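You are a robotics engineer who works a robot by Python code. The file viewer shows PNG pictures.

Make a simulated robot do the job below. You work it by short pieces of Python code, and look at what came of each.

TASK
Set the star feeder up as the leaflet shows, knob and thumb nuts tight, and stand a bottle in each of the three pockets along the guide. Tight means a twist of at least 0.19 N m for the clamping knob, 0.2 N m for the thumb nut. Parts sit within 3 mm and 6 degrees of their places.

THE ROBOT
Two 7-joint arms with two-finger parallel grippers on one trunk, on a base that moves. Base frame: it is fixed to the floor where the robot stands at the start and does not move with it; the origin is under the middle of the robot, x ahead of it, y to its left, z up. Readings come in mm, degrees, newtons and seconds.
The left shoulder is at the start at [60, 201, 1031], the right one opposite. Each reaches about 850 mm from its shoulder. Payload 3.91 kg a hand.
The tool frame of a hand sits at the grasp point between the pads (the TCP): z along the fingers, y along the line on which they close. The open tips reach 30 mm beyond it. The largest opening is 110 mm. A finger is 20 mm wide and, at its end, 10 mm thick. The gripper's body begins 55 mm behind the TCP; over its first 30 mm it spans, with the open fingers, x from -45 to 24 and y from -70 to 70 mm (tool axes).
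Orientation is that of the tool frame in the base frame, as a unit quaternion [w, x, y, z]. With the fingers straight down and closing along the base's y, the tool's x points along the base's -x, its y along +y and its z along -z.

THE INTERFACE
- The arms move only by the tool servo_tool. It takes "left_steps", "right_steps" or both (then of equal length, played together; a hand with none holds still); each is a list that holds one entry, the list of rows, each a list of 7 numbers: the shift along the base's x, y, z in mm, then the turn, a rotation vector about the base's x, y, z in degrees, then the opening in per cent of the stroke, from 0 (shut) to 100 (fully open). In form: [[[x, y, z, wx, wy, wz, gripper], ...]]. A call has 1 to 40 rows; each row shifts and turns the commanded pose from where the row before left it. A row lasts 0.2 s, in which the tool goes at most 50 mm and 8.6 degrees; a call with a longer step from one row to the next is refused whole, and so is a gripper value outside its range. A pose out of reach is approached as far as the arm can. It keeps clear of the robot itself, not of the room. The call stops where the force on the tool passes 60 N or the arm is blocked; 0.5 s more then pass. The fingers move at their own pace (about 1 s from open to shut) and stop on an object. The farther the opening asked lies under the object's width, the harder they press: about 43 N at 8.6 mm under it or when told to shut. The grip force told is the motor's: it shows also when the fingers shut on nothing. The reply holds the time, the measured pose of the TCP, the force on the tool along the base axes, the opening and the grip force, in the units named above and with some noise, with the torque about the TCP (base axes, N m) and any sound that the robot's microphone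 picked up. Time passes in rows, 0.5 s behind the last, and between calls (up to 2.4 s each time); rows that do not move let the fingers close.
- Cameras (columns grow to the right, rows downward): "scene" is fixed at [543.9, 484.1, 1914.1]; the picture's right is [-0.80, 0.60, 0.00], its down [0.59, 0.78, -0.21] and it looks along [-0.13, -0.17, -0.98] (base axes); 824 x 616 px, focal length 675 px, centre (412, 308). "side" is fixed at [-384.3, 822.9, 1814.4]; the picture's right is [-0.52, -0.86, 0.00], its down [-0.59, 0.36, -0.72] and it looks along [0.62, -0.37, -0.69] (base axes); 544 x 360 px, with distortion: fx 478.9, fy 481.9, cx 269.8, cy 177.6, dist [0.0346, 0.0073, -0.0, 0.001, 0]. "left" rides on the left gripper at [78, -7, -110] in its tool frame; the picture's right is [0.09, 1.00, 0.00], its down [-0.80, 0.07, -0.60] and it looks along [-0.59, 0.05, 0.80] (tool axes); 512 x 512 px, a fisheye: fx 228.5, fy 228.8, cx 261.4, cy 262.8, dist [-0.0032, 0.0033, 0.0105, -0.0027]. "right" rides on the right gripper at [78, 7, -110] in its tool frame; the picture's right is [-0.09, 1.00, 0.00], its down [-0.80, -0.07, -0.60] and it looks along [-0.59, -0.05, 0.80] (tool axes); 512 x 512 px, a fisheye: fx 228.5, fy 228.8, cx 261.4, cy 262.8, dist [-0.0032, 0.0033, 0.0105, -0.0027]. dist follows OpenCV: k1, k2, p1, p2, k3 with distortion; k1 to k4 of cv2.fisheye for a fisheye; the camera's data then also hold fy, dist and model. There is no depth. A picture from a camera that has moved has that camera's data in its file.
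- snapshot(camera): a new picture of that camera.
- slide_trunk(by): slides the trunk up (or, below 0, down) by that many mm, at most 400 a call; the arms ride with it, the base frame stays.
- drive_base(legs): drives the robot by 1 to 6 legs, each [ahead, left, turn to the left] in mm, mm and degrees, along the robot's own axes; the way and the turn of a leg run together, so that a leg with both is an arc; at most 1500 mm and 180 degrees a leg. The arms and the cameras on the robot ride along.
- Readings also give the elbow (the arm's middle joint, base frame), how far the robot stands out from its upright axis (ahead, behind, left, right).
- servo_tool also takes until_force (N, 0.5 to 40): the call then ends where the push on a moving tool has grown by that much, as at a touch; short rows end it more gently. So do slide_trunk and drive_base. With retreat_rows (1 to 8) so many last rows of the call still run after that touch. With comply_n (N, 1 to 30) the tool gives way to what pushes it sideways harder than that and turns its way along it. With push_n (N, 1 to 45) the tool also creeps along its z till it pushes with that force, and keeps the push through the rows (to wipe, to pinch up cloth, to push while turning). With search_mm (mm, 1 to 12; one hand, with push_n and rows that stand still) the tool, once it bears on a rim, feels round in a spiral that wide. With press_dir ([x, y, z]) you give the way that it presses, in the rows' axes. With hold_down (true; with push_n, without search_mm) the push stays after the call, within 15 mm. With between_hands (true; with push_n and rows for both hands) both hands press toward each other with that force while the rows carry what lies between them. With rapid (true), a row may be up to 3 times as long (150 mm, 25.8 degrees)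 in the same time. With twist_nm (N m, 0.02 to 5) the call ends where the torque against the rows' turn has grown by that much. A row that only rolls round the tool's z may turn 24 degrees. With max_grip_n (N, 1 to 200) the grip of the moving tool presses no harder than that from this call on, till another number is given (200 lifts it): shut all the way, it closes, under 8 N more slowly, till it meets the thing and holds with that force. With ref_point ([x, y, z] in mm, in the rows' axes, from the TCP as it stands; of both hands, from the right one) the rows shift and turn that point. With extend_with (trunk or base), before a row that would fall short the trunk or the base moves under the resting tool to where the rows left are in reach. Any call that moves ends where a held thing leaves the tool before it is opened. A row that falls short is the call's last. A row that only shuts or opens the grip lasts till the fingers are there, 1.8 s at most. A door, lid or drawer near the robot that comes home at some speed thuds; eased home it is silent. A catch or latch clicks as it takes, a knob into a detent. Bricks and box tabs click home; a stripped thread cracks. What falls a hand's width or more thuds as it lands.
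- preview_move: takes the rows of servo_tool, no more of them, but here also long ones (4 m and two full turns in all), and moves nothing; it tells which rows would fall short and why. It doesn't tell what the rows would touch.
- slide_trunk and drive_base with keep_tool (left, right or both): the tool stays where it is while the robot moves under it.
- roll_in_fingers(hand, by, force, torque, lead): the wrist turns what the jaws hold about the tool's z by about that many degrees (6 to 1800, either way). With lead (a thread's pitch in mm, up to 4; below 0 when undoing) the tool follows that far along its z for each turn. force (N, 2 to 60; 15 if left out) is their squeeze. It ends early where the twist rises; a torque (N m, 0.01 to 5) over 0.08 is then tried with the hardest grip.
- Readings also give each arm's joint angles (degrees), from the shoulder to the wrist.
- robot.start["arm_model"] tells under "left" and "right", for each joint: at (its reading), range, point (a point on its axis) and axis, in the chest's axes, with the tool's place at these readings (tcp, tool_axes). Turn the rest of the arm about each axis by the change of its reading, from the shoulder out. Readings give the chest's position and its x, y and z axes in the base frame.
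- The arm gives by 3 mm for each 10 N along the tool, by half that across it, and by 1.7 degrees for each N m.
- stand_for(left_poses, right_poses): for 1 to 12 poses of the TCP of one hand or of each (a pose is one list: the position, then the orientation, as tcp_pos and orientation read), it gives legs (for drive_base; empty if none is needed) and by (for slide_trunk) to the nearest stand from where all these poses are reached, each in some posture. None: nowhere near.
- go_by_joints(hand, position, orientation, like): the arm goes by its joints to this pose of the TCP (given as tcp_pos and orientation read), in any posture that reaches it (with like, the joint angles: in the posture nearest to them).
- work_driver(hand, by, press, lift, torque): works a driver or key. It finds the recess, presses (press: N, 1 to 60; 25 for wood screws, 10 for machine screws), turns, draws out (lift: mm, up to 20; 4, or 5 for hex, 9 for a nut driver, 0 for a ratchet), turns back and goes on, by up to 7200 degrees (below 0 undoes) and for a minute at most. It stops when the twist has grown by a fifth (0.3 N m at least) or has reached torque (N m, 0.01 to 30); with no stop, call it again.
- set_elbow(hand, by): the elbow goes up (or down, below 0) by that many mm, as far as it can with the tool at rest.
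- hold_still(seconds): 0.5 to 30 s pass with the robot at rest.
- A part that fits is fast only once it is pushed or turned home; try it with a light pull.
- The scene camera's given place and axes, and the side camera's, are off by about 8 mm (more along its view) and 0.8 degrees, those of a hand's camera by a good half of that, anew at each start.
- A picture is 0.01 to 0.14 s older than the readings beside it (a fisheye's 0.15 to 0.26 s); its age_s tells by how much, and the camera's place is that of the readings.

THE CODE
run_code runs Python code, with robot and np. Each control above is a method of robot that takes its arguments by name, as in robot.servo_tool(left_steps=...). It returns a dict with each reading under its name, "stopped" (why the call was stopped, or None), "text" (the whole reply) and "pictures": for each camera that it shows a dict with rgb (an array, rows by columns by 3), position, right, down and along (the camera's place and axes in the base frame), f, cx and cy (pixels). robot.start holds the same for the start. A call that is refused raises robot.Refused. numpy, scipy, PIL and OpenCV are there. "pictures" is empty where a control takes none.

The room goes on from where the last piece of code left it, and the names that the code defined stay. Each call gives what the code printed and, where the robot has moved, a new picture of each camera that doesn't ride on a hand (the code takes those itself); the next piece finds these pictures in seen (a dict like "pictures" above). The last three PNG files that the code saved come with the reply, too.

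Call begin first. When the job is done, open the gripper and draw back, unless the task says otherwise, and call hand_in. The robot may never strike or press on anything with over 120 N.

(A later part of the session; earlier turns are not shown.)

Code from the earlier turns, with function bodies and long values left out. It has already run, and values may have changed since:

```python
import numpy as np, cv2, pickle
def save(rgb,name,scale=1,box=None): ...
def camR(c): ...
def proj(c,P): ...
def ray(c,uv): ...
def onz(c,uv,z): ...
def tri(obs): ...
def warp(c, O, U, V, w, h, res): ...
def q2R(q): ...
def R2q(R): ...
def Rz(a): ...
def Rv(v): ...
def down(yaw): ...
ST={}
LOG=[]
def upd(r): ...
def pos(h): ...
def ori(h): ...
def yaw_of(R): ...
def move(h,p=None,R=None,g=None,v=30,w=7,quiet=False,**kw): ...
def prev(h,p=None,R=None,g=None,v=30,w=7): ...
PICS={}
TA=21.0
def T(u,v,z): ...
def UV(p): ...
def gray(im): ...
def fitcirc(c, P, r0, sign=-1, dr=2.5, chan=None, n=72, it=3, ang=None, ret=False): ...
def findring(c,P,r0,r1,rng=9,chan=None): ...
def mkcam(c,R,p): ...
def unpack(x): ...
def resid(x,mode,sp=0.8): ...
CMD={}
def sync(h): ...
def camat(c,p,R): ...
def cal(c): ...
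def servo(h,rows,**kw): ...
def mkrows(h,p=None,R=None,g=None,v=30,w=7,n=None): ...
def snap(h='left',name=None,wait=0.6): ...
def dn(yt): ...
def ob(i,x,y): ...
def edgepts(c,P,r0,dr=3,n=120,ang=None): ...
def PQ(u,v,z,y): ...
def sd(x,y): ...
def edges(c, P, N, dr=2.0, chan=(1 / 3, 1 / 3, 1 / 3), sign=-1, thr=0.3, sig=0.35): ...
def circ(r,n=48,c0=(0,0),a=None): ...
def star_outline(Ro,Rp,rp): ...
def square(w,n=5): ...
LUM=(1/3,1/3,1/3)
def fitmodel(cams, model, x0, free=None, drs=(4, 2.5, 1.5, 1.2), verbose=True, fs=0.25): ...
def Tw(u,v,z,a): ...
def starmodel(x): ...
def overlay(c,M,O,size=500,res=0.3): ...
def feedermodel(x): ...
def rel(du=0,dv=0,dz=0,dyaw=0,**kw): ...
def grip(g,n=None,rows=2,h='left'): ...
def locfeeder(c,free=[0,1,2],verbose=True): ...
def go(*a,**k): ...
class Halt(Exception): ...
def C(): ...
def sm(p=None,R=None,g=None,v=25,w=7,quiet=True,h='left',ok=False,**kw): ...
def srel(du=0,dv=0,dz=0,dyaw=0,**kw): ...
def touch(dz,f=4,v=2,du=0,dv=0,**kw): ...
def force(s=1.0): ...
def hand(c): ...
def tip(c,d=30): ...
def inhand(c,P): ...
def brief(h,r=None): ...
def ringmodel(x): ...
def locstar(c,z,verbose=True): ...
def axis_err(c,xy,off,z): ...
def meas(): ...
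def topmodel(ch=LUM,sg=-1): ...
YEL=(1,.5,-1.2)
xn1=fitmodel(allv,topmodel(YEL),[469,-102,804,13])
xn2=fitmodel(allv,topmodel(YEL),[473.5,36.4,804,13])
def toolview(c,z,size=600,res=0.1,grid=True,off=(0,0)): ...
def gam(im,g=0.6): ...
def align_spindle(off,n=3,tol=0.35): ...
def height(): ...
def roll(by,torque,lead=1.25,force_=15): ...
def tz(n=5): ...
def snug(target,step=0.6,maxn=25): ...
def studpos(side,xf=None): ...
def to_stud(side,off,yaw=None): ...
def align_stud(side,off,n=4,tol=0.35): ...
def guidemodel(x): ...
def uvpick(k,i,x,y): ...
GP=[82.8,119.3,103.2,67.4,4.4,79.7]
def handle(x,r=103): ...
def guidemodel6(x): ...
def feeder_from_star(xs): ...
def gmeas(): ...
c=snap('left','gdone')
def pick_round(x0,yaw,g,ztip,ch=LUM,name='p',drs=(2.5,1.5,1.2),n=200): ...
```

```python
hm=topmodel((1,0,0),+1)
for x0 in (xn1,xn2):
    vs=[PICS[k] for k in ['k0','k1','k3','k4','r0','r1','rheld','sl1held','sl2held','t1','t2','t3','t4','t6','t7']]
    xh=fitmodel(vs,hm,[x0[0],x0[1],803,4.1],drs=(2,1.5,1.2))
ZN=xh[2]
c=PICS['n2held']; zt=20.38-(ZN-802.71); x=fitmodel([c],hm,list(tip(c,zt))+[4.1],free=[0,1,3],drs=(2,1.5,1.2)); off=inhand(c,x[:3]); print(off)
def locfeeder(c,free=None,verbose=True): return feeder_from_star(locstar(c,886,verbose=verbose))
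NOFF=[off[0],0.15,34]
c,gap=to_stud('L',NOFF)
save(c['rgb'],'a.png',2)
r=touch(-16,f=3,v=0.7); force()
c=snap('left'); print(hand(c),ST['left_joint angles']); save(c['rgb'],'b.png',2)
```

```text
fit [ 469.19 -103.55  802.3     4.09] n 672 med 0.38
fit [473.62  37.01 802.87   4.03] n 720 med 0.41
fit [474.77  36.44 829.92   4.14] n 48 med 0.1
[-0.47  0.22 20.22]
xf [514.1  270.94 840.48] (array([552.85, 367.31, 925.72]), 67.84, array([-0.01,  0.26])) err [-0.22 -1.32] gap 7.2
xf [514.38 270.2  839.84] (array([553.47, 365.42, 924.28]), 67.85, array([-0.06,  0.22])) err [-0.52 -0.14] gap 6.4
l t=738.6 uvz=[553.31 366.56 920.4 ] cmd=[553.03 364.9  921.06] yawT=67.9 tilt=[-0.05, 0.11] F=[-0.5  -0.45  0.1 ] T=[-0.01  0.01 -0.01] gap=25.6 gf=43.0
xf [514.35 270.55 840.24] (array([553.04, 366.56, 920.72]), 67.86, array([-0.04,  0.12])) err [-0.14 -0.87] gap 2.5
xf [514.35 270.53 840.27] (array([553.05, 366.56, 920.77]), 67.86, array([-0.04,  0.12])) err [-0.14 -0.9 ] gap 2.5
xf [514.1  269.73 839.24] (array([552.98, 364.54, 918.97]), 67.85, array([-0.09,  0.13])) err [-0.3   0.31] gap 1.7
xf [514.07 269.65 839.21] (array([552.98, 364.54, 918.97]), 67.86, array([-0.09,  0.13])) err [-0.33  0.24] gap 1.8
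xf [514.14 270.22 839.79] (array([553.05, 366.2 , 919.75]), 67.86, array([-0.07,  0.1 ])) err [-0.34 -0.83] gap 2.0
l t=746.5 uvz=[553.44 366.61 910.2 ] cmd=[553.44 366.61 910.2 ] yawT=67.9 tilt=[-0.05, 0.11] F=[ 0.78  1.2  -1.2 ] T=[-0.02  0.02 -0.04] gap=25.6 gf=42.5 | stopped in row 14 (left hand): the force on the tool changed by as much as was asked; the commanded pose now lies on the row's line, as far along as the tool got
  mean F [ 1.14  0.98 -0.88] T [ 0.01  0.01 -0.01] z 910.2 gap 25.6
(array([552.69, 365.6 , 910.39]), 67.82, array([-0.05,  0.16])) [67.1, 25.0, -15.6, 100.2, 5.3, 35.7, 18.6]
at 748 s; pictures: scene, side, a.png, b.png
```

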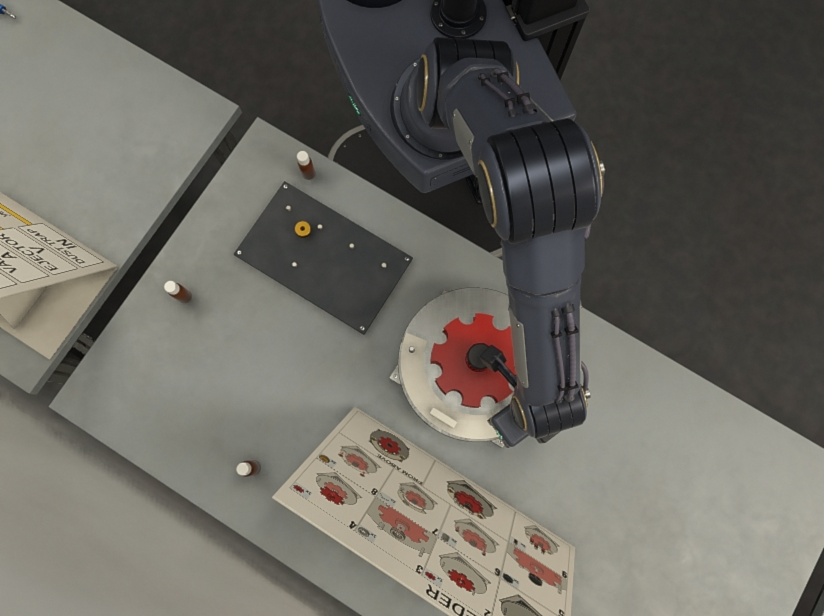

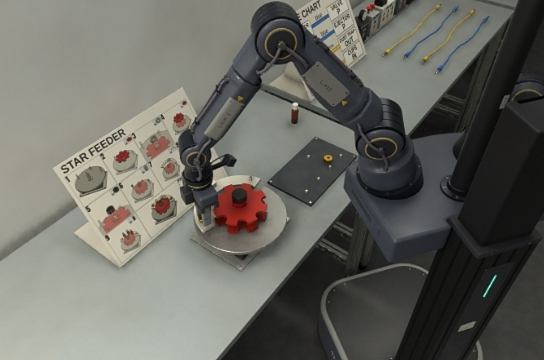

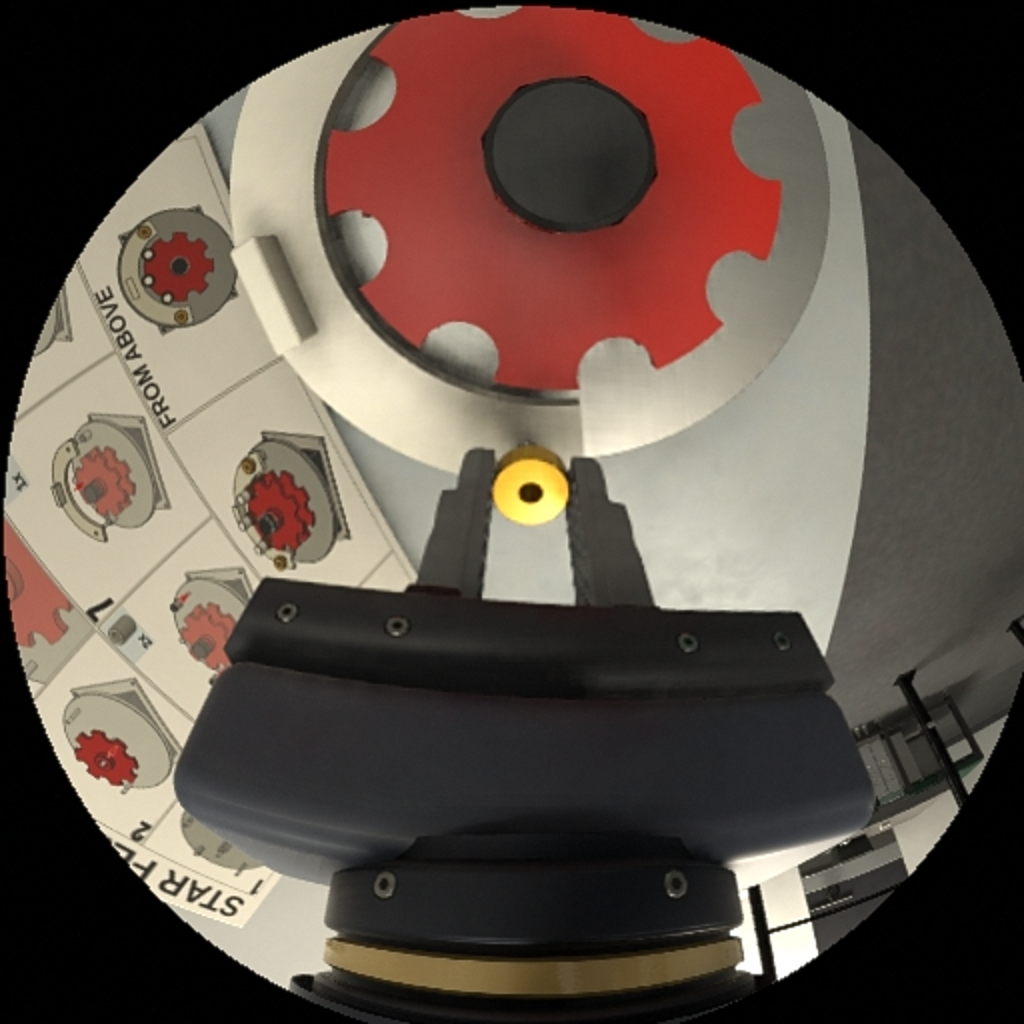

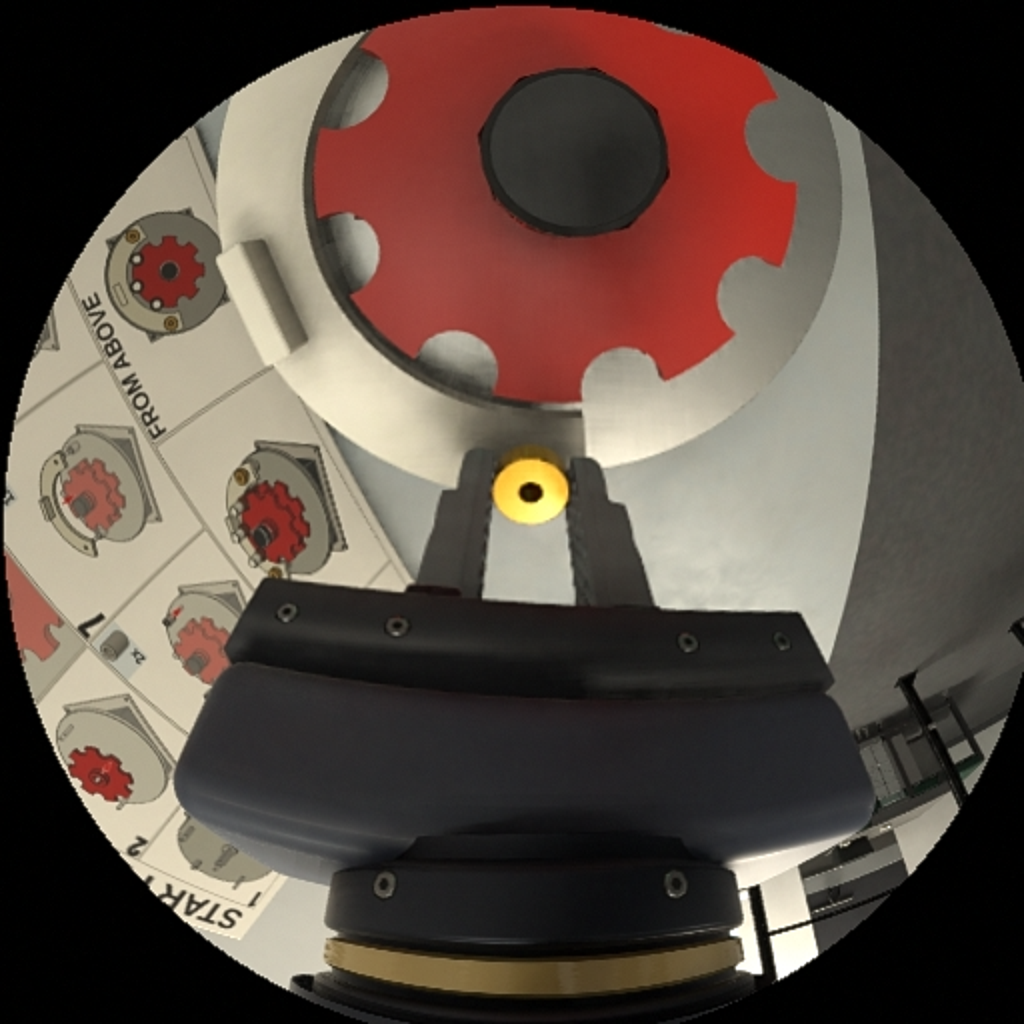

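```python
def nutinfo(side):
    c=snap('left'); xs=locstar(c,886,verbose=False); P=studpos(side,feeder_from_star(xs)); h=hand(c)
    zt=h[0][2]-885
    x=fitmodel([c],hm,[P[0],P[1],h[0][2]-20.3,4.1],free=[0,1,3],drs=(3,2,1.5,1.2),verbose=False)
    print('  hand',h,'over star',round(h[0][2]-xs[2],2),'stud-tip',P[:2]-tip(c,25)[:2],'nut in hand',inhand(c,x[:3]),round(x[3],2))
    return c,P[:2]-tip(c,25)[:2]
nutinfo('L')
for k in range(2):
    r=servo('left',[[0,0,0,0,0,-10,0]]*9,push_n=4,twist_nm=0.12); brief('left',r); print(ST['left_joint angles'])
    if r['stopped']: break
force()
srel(0,0,0.5)
grip(30,rows=3)
for k in range(4):
    r=servo('left',[[0,0,0,0,0,5,30]]*9,until_force=3); brief('left',r)
    if r['stopped']: break
c,d=nutinfo('L'); save(c['rgb'],'b.png',2)
```

```text
hand (array([552.69, 365.61, 910.39]), 67.82, array([-0.05,  0.16])) over star 24.55 stud-tip [-0.27  0.87] nut in hand [-0.31  0.26 20.3 ] 4.07
l t=750.9 uvz=[552.24 365.15 910.7 ] cmd=[552.24 365.15 910.7 ] yawT=-21.9 tilt=[0.15, 0.06] F=[0.71 2.41 4.  ] T=[-0.09  0.01  0.04] gap=25.6 gf=43.0
[83.0, 24.5, 4.8, 100.1, -9.8, 36.0, -59.3]
l t=753.1 uvz=[553.97 367.16 910.7 ] cmd=[553.97 367.16 910.7 ] yawT=-111.7 tilt=[-0.05, 0.1] F=[0.08 3.29 3.2 ] T=[ 0.15 -0.07  0.02] gap=25.6 gf=43.1
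[98.1, 26.4, 24.7, 99.8, -24.6, 38.3, -137.6]
  mean F [1.33 2.98 2.6 ] T [ 0.06 -0.    0.01] z 910.7 gap 25.6
l t=755.9 uvz=[553.81 367.01 910.4 ] cmd=[553.97 367.16 911.2 ] yawT=-111.9 tilt=[0.27, 0.24] F=[ 0.22  0.02 -0.5 ] T=[0.   0.01 0.02] gap=32.6 gf=0.0
l t=758.4 uvz=[553.48 365.31 907.9 ] cmd=[553.97 367.16 911.2 ] yawT=-66.9 tilt=[0.0, -0.16] F=[-0.7  -0.16  0.3 ] T=[0.   0.   0.02] gap=32.6 gf=0.1
l t=761.4 uvz=[552.02 365.98 908.5 ] cmd=[553.97 367.16 911.2 ] yawT=-21.9 tilt=[0.17, -0.19] F=[ 0.52 -0.31 -0.7 ] T=[ 0.02 -0.04 -0.02] gap=32.6 gf=0.1
l t=763.7 uvz=[552.13 364.87 909.5 ] cmd=[553.97 367.16 911.2 ] yawT=23.0 tilt=[-0.11, -0.12] F=[0.29 0.75 0.2 ] T=[ 0.01 -0.01 -0.01] gap=32.6 gf=0.1
l t=766.0 uvz=[553.03 363.88 909.5 ] cmd=[553.97 367.16 911.2 ] yawT=67.9 tilt=[-0.15, 0.06] F=[-0.12 -0.6   0.  ] T=[-0.03  0.04 -0.01] gap=32.6 gf=0.1
  hand (array([552.55, 363.71, 908.45]), 67.88, array([-0.13,  0.11])) over star 22.44 stud-tip [0.51 2.31] nut in hand [-3.1   0.21 20.3 ] 4.1
at 767 s; pictures: scene, side, b.png
```

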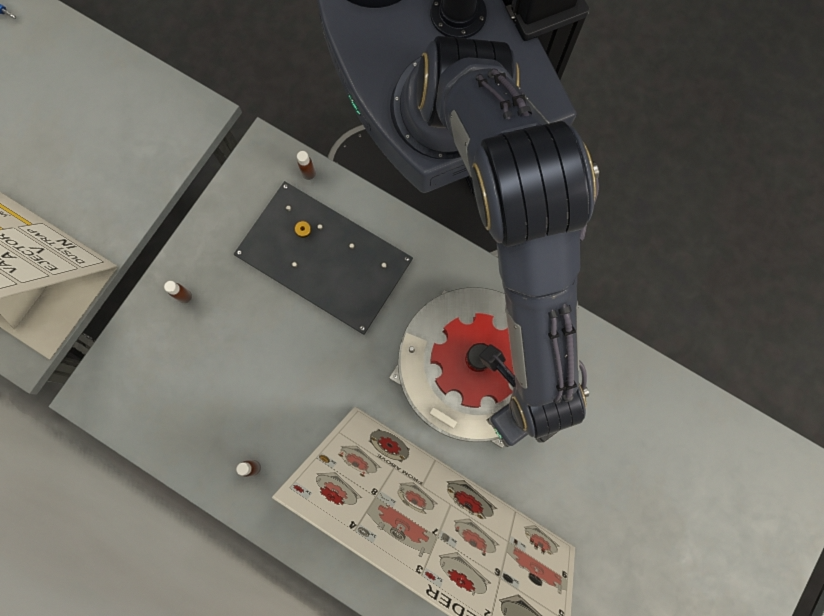

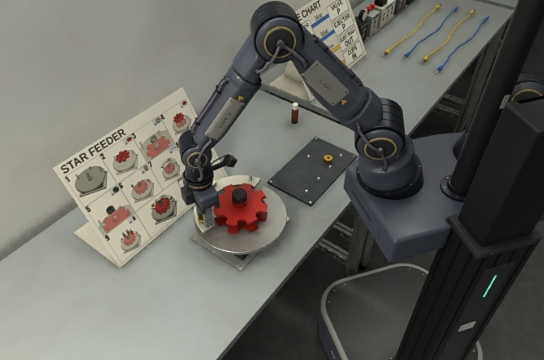

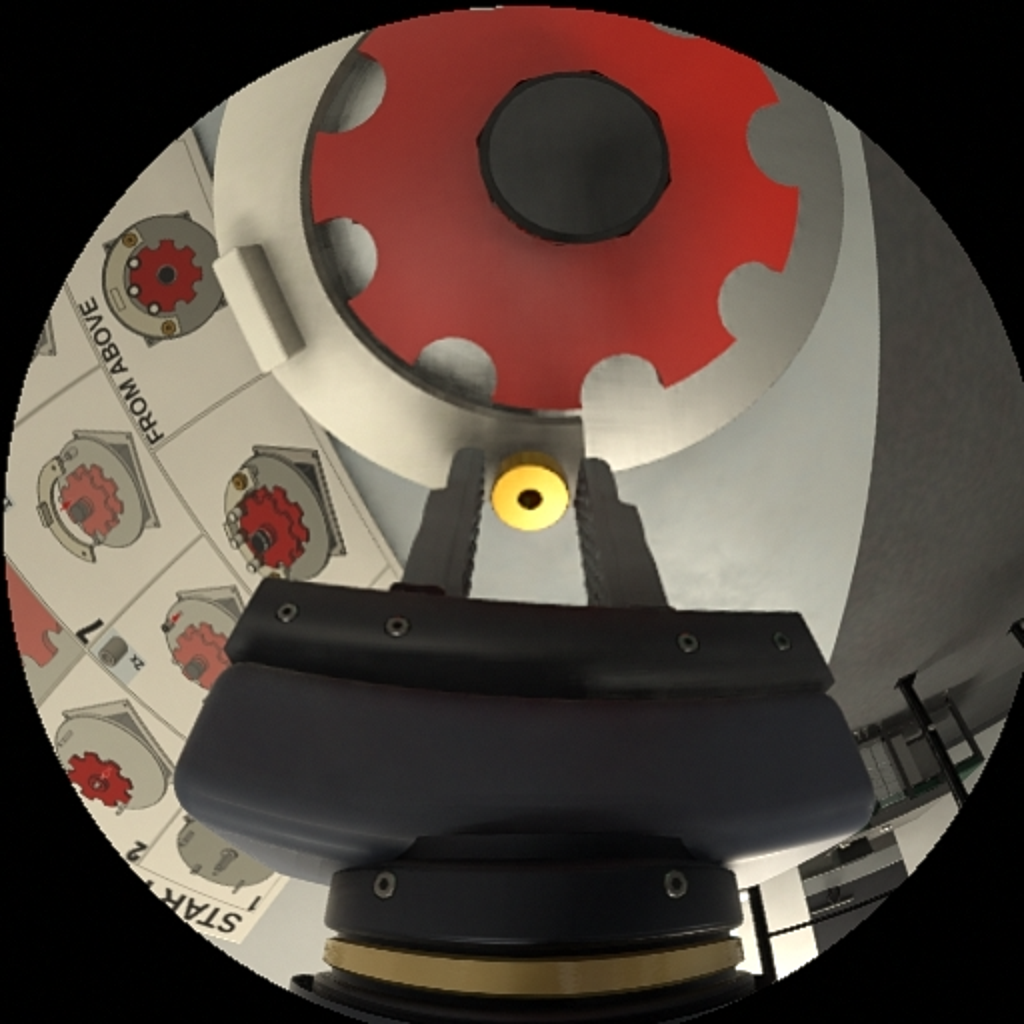

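```python
def nutpos(c,side,zguess):
    xs=locstar(c,886,verbose=False); P=studpos(side,feeder_from_star(xs)); dz=xs[2]-886.1
    x=fitmodel([c],topmodel((1,0,0),+1),[P[0],P[1],zguess+dz,4.1],free=[0,1,2],drs=(3,2,1.5,1.2),verbose=False) if False else fitmodel([c],hm,[P[0],P[1],zguess+dz,4.1],free=[0,1,3],drs=(3,2,1.5,1.2),verbose=False)
    d=UV(c['position'])-x[:3]; t=((P[:2]-x[:2])@d[:2])/(d[:2]@d[:2]); ztop=x[2]+t*d[2]-dz
    return P,dz,ztop
def recenter(side,zn,n=3):
    for i in range(n):
        c=snap('left',wait=0.5); P,dz,ztop=nutpos(c,side,zn); d=P[:2]-tip(c,25)[:2]; ez_=(zn+20.3+dz)-hand(c)[0][2]
        if (np.linalg.norm(d)<0.6 and abs(ez_)<0.9) or i==n-1: break
        srel(.7*d[0],.7*d[1],.7*ez_)
    print(f'  nut top seen {ztop:.1f} (expected {zn:.1f}) err',d,round(ez_,1)); return c,ztop
def relax():
    r=upd(robot.hold_still(seconds=0.6)); F=UV(np.array(r['left_mean force'])); srel(*(np.clip(F*[0.15,0.15,0.2],-1,1))); return F
def back(to,g=28):
    a=(to-(yaw_of(CMD['left'][1])-TA))%360
    if a>300: return
    n=int(np.ceil(a/8)); r=servo('left',[[0,0,0,0,0,a/n,g]]*n,until_force=4)
    if r['stopped']: brief('left',r); raise Halt(r['stopped'])
def stroke(side,zn,deg=180,gn=9):
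    c,zt=recenter(side,zn)
    r=servo('left',[[0,0,0,0,0,0,0]]*3,max_grip_n=gn); y0=yaw_of(ori('left'))
    r=servo('left',[[0,0,0,0,0,-10,0]]*(deg//10),push_n=2.5,twist_nm=0.11); turned=(y0-yaw_of(ori('left'))+20)%360-20
    print('turned',round(turned),'z',pos('left')[2],'F',ST['left_contact_force'],'Tz',ST['left_ft_torque'][2],'gap',ST['left_finger_gap'],ST['left_grip_force'],r['stopped'],'heard' in r['text'])
    return r,turned
zn=890.0
for k in range(4):
    r,turned=stroke('L',zn); zn-=1.25*turned/360
    if r['stopped']: break
    relax(); servo('left',[[0,0,0,0,0,0,28]]*3); back(68)
print(zn)
```

```text
nut top seen 889.1 (expected 890.0) err [ 0.09 -0.05] 0.3
turned 180 z 908.2 F [0.8, -3.4, -0.1] Tz 0.03 gap 26.7 9.1 None False
  nut top seen 888.3 (expected 889.4) err [ 0.39 -0.29] 0.1
turned 180 z 908.2 F [0.9, 1.5, 1.6] Tz 0.04 gap 26.1 11.8 None False
  nut top seen 887.6 (expected 888.7) err [0.14 0.31] -0.4
turned 180 z 907.7 F [3.4, -0.2, 1.4] Tz 0.01 gap 26.3 8.4 None False
  nut top seen 887.1 (expected 888.1) err [-0.23  0.19] 0.1
turned 180 z 906.4 F [3.8, -0.2, 1.5] Tz 0.02 gap 26.4 10.1 None False
887.4988744344014
at 826 s; pictures: scene, side
```

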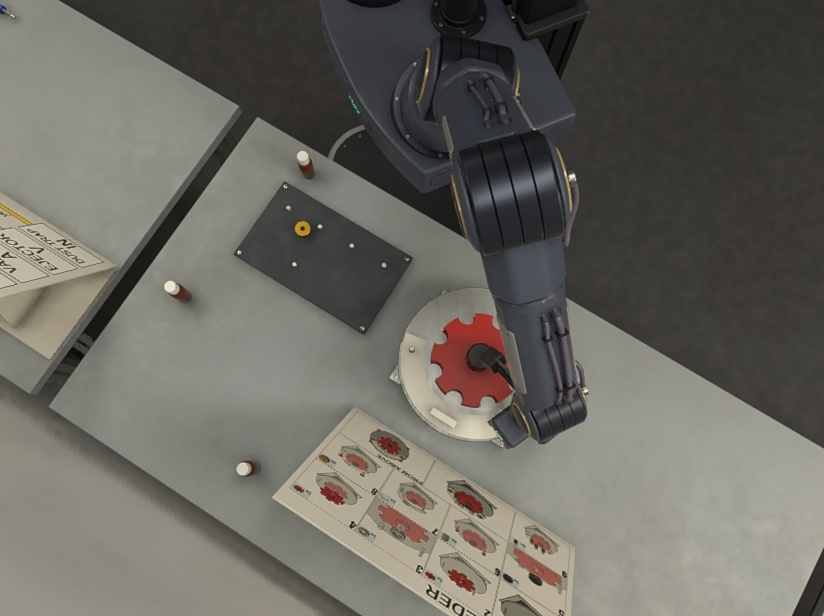

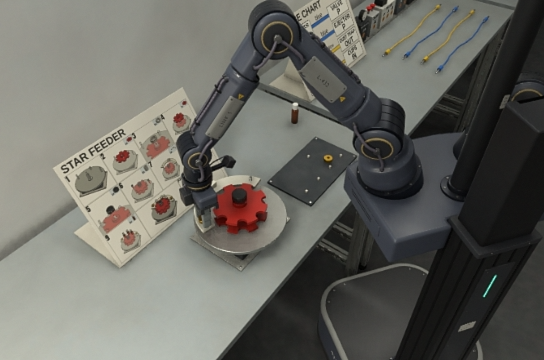

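```python
zn-=0.5
for k in range(9):
    r,turned=stroke('L',zn); zn-=1.25*turned/360
    if r['stopped']: break
    relax(); servo('left',[[0,0,0,0,0,0,28]]*3); back(68)
print(zn); brief('left',r); print(tz(3))
c=snap('left'); save(c['rgb'],'a.png',2)
```

```text
nut top seen 886.1 (expected 887.0) err [-0.5   0.16] -0.4
turned 180 z 906.6 F [0.6, 1.0, 0.8] Tz 0.03 gap 26.2 11.0 None False
  nut top seen 885.6 (expected 886.4) err [-0.16 -0.4 ] 0.1
turned 180 z 903.9 F [-0.6, -2.9, 3.8] Tz 0.02 gap 26.5 11.4 None False
  nut top seen 885.0 (expected 885.7) err [0.24 0.07] 0.6
turned 180 z 903.5 F [3.1, 1.2, 0.3] Tz 0.03 gap 26.6 7.8 None False
  nut top seen 884.4 (expected 885.1) err [-0.46  0.06] 0.8
turned 40 z 902.6 F [-1.0, -0.5, -1.0] Tz -0.06 gap 26.5 8.6 stopped in row 5 (left hand): the torque grew by the amount asked; the commanded pose is now the measured one False
884.9874500347271
l t=875.2 uvz=[554.25 366.2  902.6 ] cmd=[554.25 366.2  902.6 ] yawT=27.9 tilt=[0.01, -0.23] F=[-1.11 -0.11 -1.  ] T=[-0.06  0.02 -0.06] gap=26.5 gf=8.6 | stopped in row 5 (left hand): the torque grew by the amount asked; the commanded pose is now the measured one
-0.023333333333333334
at 877 s; pictures: scene, side, a.png
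```

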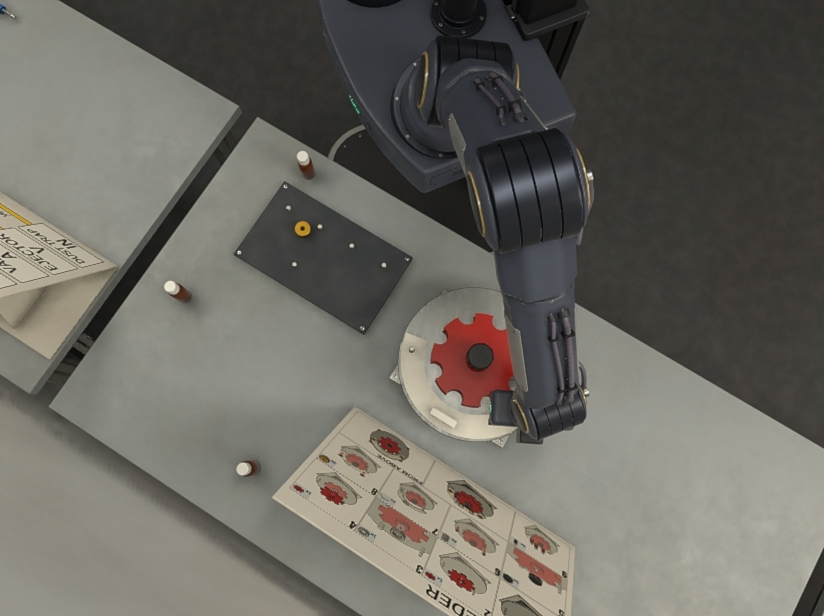

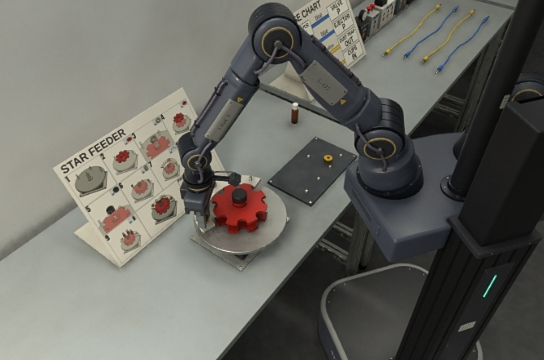

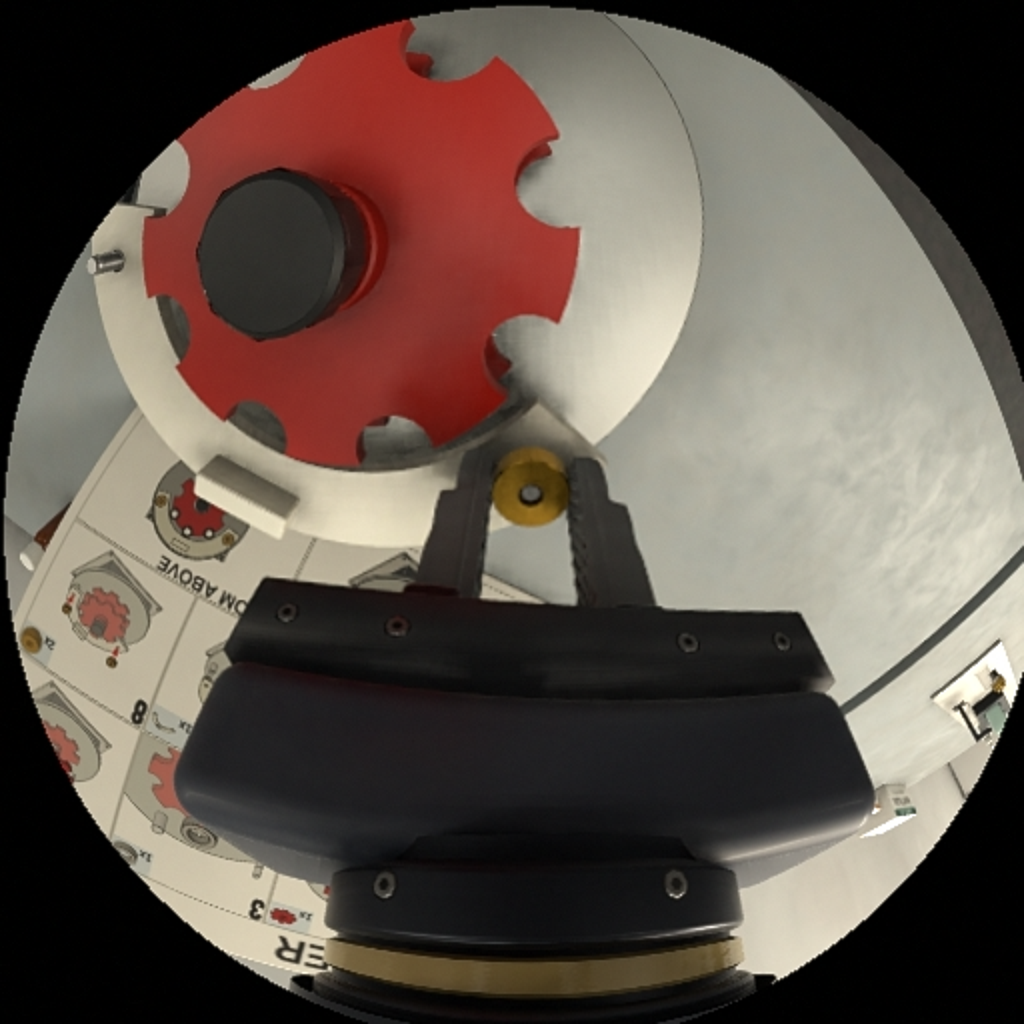

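```python
grip(0,200,rows=3); force(0.6)
t=snug(0.28,step=0.6,maxn=30)
print(tz(4))
```

```text
l t=878.2 uvz=[554.25 366.2  902.6 ] cmd=[554.25 366.2  902.6 ] yawT=28.2 tilt=[-0.11, -0.12] F=[-2.98 -0.78  0.  ] T=[-0.08  0.01  0.03] gap=25.7 gf=40.2
  mean F [-1.84 -1.03  0.06] T [-0.    0.05 -0.01] z 902.6 gap 25.7
start -0.003 28.182075956364905
0 0.04 27.77 [-2.58 -0.3  -0.2 ] 25.7 False
1 0.06 27.26 [-3.06 -0.43  0.8 ] 25.7 False
2 0.053 26.8 [-2.46 -0.55 -0.1 ] 25.7 False
3 0.067 26.03 [-1.94 -2.26  0.3 ] 25.7 False
4 0.063 25.41 [-2.54 -1.6   0.3 ] 25.7 False
5 0.07 24.9 [-1.98 -1.81  0.3 ] 25.7 False
6 0.07 24.28 [-2.67 -1.65 -0.1 ] 25.7 False
7 0.07 23.56 [-2.89 -1.67 -0.7 ] 25.7 False
8 0.073 23.16 [-2.05  0.25 -0.3 ] 25.7 False
9 0.06 22.54 [-2.3  -1.26  1.3 ] 25.7 False
10 0.053 21.82 [-2.59 -2.    1.  ] 25.7 False
11 0.067 21.35 [-2.78 -1.39  0.6 ] 25.7 False
12 0.07 20.84 [-2.58 -1.69  1.  ] 25.7 False
13 0.06 20.22 [-3.35 -3.43  1.6 ] 25.7 False
14 0.053 19.49 [-1.32 -2.6   1.2 ] 25.7 False
15 0.087 18.73 [-1.48 -1.9   0.6 ] 25.7 False
16 0.077 18.26 [-2.12  0.06  1.4 ] 25.7 False
17 0.053 17.79 [-1.98 -0.42  0.6 ] 25.7 False
18 0.04 17.17 [-2.23 -1.07 -0.6 ] 25.7 False
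19 0.073 16.45 [-2.17 -1.2   0.6 ] 25.7 False
20 0.047 16.09 [-3.14 -1.47  0.  ] 25.7 False
21 0.063 15.0 [-1.75 -2.33 -0.6 ] 25.7 False
22 0.063 14.75 [-2.12 -0.79  0.3 ] 25.7 False
23 0.087 14.17 [-1.96 -0.64  0.3 ] 25.7 False
24 0.05 13.69 [-1.54 -0.37 -0.3 ] 25.7 False
25 0.063 12.83 [-2.25 -0.85 -0.2 ] 25.7 False
26 0.063 12.35 [-3.32 -1.4   0.1 ] 25.7 False
27 0.083 11.77 [-2.65 -0.48 -0.2 ] 25.7 False
28 0.06 11.16 [-2.73 -2.38  0.4 ] 25.7 False
29 0.07 10.58 [-1.61 -0.56  1.2 ] 25.7 False
0.0625
at 939 s; pictures: scene, side
```

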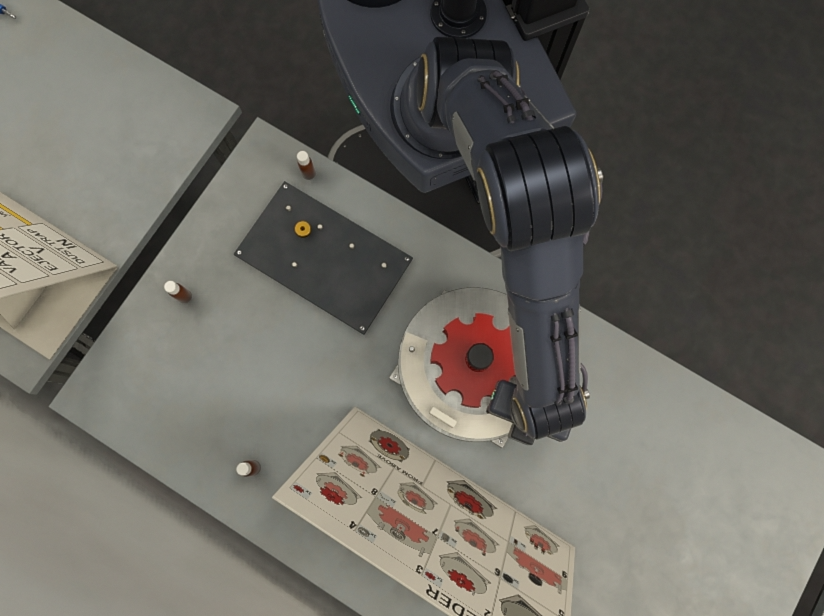

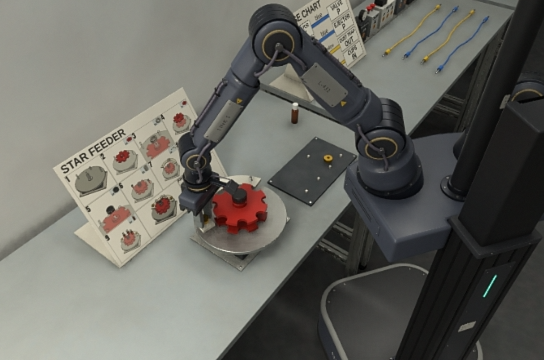

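```python
def creep(total,guard=0.1,lim=0.2):
    done=0
    while done<total:
        r=servo('left',[[0,0,-1.25*1.25/360,0,0,-1.25,0]]*12,twist_nm=guard); done+=15
        t=tz(2); print(round(yaw_of(ori('left'))-TA,1),round(t,3),UV(np.array(ST['left_contact_force'])),pos('left')[2],ST['left_finger_gap'],r['stopped'],'heard' in r['text'])
        if r['stopped'] or t>lim: break
    return r,t
r,t=creep(120)
c=snap('left'); save(c['rgb'],'a.png',2)
```

```text
3.7 -0.03 [1.56 0.15 0.3 ] 902.5 25.7 stopped in row 7 (left hand): the torque grew by the amount asked; the commanded pose is now the measured one False
at 943 s; pictures: scene, side, a.png
```

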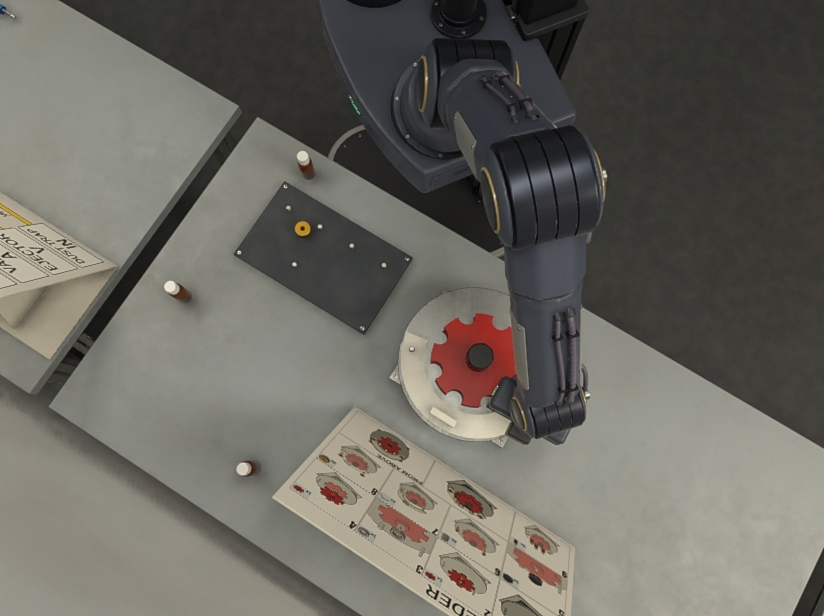

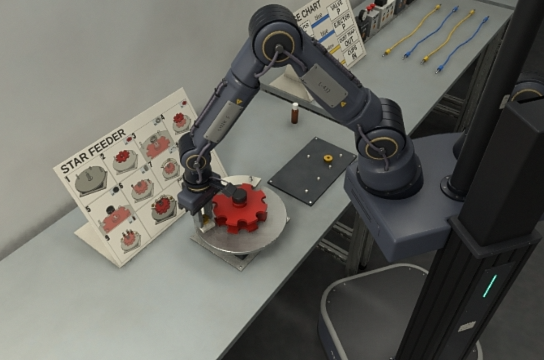

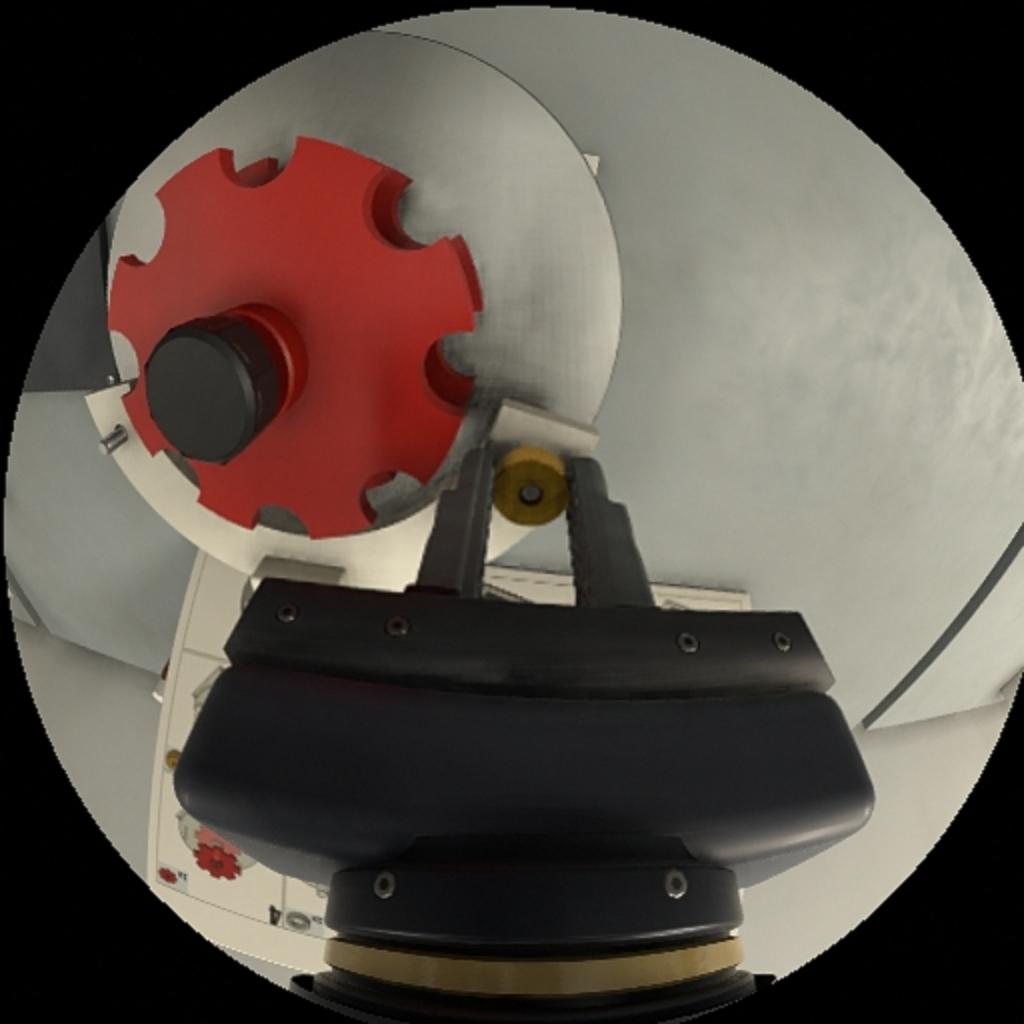

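```python
t=snug(0.28,step=0.8,maxn=25)
```

```text
start -0.033 3.7096538315834877
0 0.057 3.37 [1.78 1.57 1.9 ] 25.7 False
1 0.08 2.43 [1.44 0.95 1.9 ] 25.7 False
2 0.04 1.49 [3.17 1.57 1.5 ] 25.7 False
3 0.083 1.01 [1.3  1.43 3.2 ] 25.7 False
4 0.08 0.09 [1.94 1.72 1.7 ] 25.7 False
5 0.077 -0.72 [2.52 0.43 2.2 ] 25.7 False
6 0.057 -1.66 [0.61 1.59 2.7 ] 25.7 False
7 0.063 -2.24 [-0.75 -0.57  2.1 ] 25.7 False
8 0.077 -3.17 [1.82 1.66 2.  ] 25.7 False
9 0.103 -3.75 [1.47 1.04 1.8 ] 25.7 False
10 0.06 -4.79 [0.57 0.1  0.1 ] 25.7 False
11 0.097 -5.6 [1.23 1.24 2.3 ] 25.7 False
12 0.073 -6.3 [2.2  0.98 0.3 ] 25.7 False
13 0.06 -7.11 [-2.79 -0.86  0.2 ] 25.7 False
14 0.063 -8.03 [ 1.5  -1.11  1.  ] 25.7 False
15 0.097 -8.83 [ 2.05 -2.18  1.1 ] 25.7 False
16 0.077 -9.52 [ 0.27  0.97 -0.2 ] 25.7 False
17 0.083 -10.33 [ 1.29  0.58 -0.1 ] 25.7 False
18 0.07 -10.9 [1.8  1.34 0.9 ] 25.7 False
19 0.077 -11.94 [ 2.25 -0.01  1.9 ] 25.7 False
20 0.08 -12.85 [1.38 1.08 1.4 ] 25.7 False
21 0.083 -13.43 [ 0.65  1.14 -0.6 ] 25.7 False
22 0.077 -14.35 [1.25 1.02 0.7 ] 25.7 False
23 0.107 -15.27 [1.21 2.32 1.7 ] 25.7 False
24 0.083 -16.07 [2.44 0.78 2.8 ] 25.7 False
at 993 s; pictures: scene, side
```

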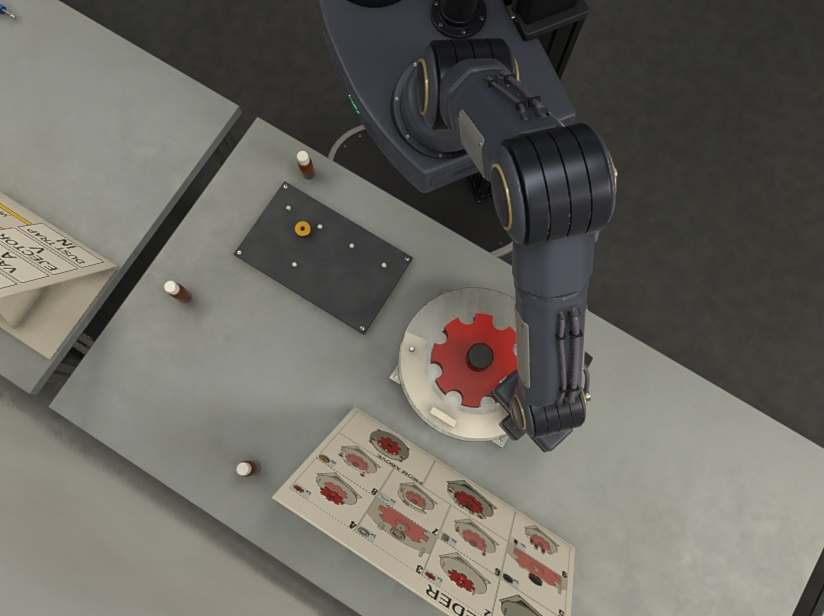

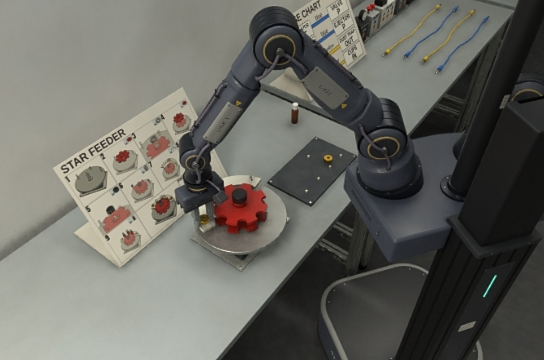

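```python
def snug2(target,maxdeg,step=3):
    done=0; t=0
    while done<maxdeg:
        st=step if t<0.14 else 1.0
        r=servo('left',[[0,0,-1.25*st/720,0,0,-st/2,0]]*2); done+=st; t0=r['left_ft_torque'][2]; hd='heard' in r['text']
        t=tz(2); print(round(yaw_of(ori('left'))-TA,1),t0,round(t,3),UV(np.array(ST['left_contact_force'])),pos('left')[2],ST['left_finger_gap'],r['stopped'] or '',hd or '')
        if t>=target or hd or r['stopped']: break
    return t
t=snug2(0.28,90)
c=snap('left'); save(c['rgb'],'a.png',2)
```

```text
-19.1 0.19 0.09 [3.27 1.53 1.7 ] 902.5 25.7  
-21.8 0.24 0.095 [2.08 2.63 2.1 ] 902.5 25.7  
-24.9 0.24 0.12 [1.2 2.  2.1] 902.4 25.7  
-27.9 0.24 0.115 [ 2.36  1.13 -0.8 ] 902.4 25.7  
-30.9 0.23 0.1 [ 2.22  0.76 -0.3 ] 902.4 25.7  
-33.6 0.25 0.11 [0.8  0.98 0.1 ] 902.4 25.7  
-36.9 0.22 0.12 [ 1.1   1.19 -0.4 ] 902.4 25.7  
-40.0 0.23 0.115 [1.05 2.17 0.  ] 902.4 25.7  
-42.9 0.27 0.165 [ 1.71  1.38 -0.3 ] 903.8 25.7  
-43.8 0.24 0.15 [-1.83 -0.58 -0.5 ] 903.8 25.7  
-44.9 0.28 0.105 [0.83 0.75 0.  ] 903.8 25.7  
-47.9 0.29 0.145 [1.86 1.21 2.9 ] 903.8 25.7  
-49.0 0.27 0.145 [1.68 0.75 0.1 ] 903.8 25.7  
-49.8 0.24 0.135 [ 1.39  0.54 -0.8 ] 903.8 25.7  
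-52.8 0.3 0.115 [ 0.82  1.29 -0.6 ] 903.8 25.7  
-55.8 0.31 0.18 [2.17 1.74 1.2 ] 903.8 25.7  
-56.9 0.27 0.145 [1.28 1.11 2.5 ] 903.8 25.7  
-57.8 0.26 0.13 [ 0.32 -0.01 -0.1 ] 903.8 25.7  
-60.9 0.34 0.16 [0.97 1.13 0.1 ] 903.8 25.7  
-61.7 0.32 0.125 [1.26 1.34 0.2 ] 903.8 25.7  
-64.9 0.31 0.135 [0.78 1.2  0.5 ] 903.8 25.7  
-67.9 0.24 0.12 [1.79 0.49 0.4 ] 903.8 25.7  
-70.8 0.21 0.125 [1.33 1.52 0.9 ] 903.8 25.7  
-73.9 0.19 0.1 [1.27 0.8  0.2 ] 903.8 25.7  
-76.9 0.21 0.105 [1.05 0.78 0.4 ] 903.8 25.7  
-79.7 0.22 0.11 [0.79 2.05 1.7 ] 903.8 25.8  
-82.7 0.31 0.165 [2.48 1.72 2.4 ] 903.8 25.8  
-83.9 0.27 0.16 [2.19 0.12 0.3 ] 903.8 25.8  
-84.7 0.33 0.13 [1.57 0.47 0.6 ] 903.8 25.8  
-87.7 0.25 0.19 [ 1.95  1.18 -0.1 ] 903.8 25.7  
-88.8 0.26 0.13 [1.69 0.21 0.6 ] 903.8 25.7  
-91.8 0.19 0.08 [ 1.21  0.93 -0.1 ] 903.8 25.8  
-94.8 0.28 0.16 [1.72 0.84 1.7 ] 903.8 25.8  
-95.7 0.26 0.14 [ 1.56  0.15 -0.2 ] 903.8 25.8  
-96.9 0.18 0.14 [ 2.38 -1.34 -0.5 ] 903.8 25.8  
-97.7 0.26 0.165 [ 1.59  0.78 -0.2 ] 903.8 25.8  
-98.8 0.28 0.135 [ 0.98  1.98 -0.2 ] 903.8 25.8  
-101.9 0.3 0.165 [ 1.3  -1.36 -0.8 ] 903.8 25.7  
-103.0 0.31 0.14 [ 2.59 -1.64  0.2 ] 903.8 25.7  
-103.6 0.3 0.16 [ 1.64  0.65 -0.9 ] 903.8 25.7  
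-104.8 0.33 0.16 [ 1.76  0.4  -0.6 ] 903.8 25.7  
-105.9 0.36 0.205 [0.93 0.18 0.1 ] 903.8 25.7
at 1061 s; pictures: scene, side, a.png
```

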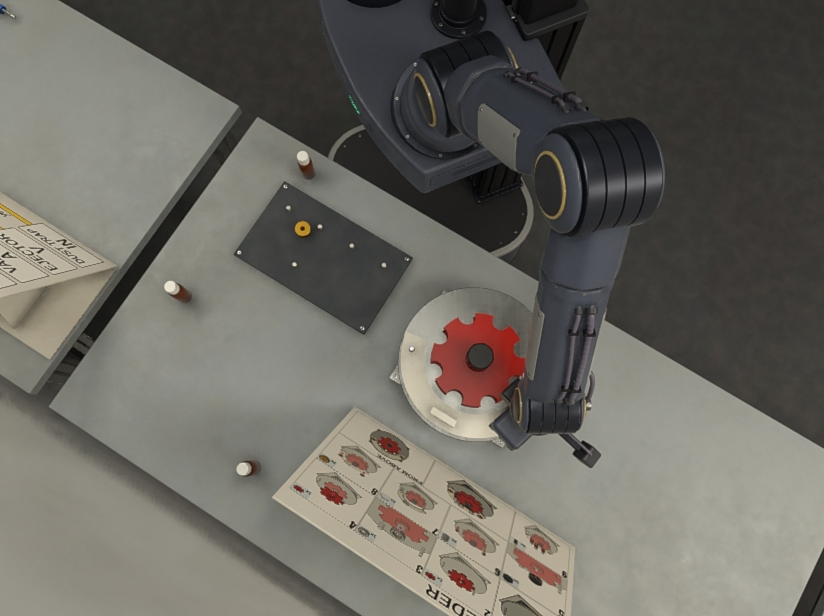

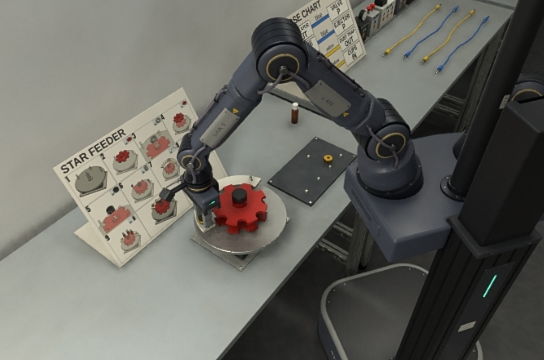

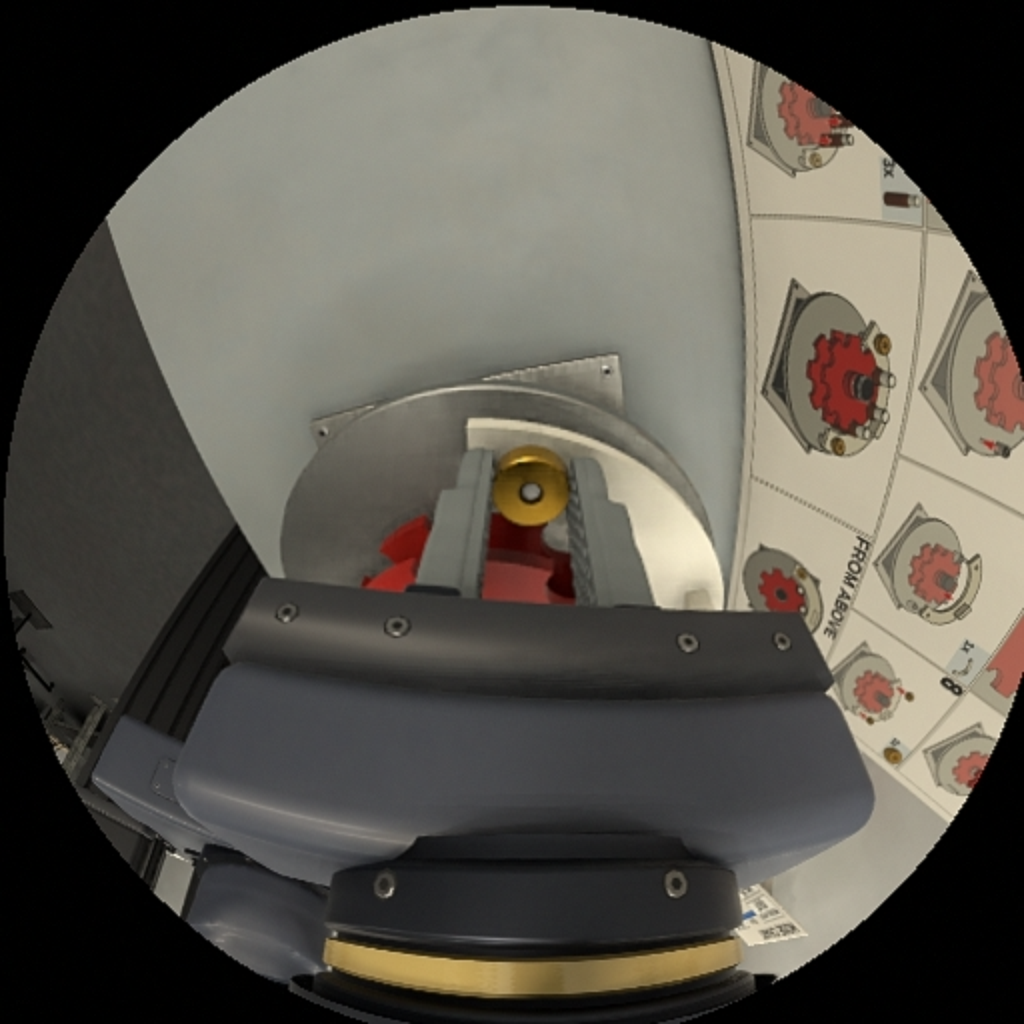

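```python
upd(robot.hold_still(seconds=4)); print('relaxed',tz(3))
y0=yaw_of(ori('left'))
r=servo('left',[[0,0,0,0,0,-0.4,0]]*15,twist_nm=0.28); brief('left',r); print('turned',y0-yaw_of(ori('left')))
print([l for t in LOG[-200:] for l in t.split('\n') if 'heard' in l])
```

```text
relaxed 0.10000000000000002
l t=1072.2 uvz=[554.19 366.33 903.5 ] cmd=[554.32 366.39 902.19] yawT=-111.7 tilt=[0.26, -0.01] F=[ 1.75 -0.46  2.  ] T=[ 0.05 -0.04  0.29] gap=25.7 gf=40.5
turned 5.834822154965281
[]
at 1072 s; pictures: scene, side
```

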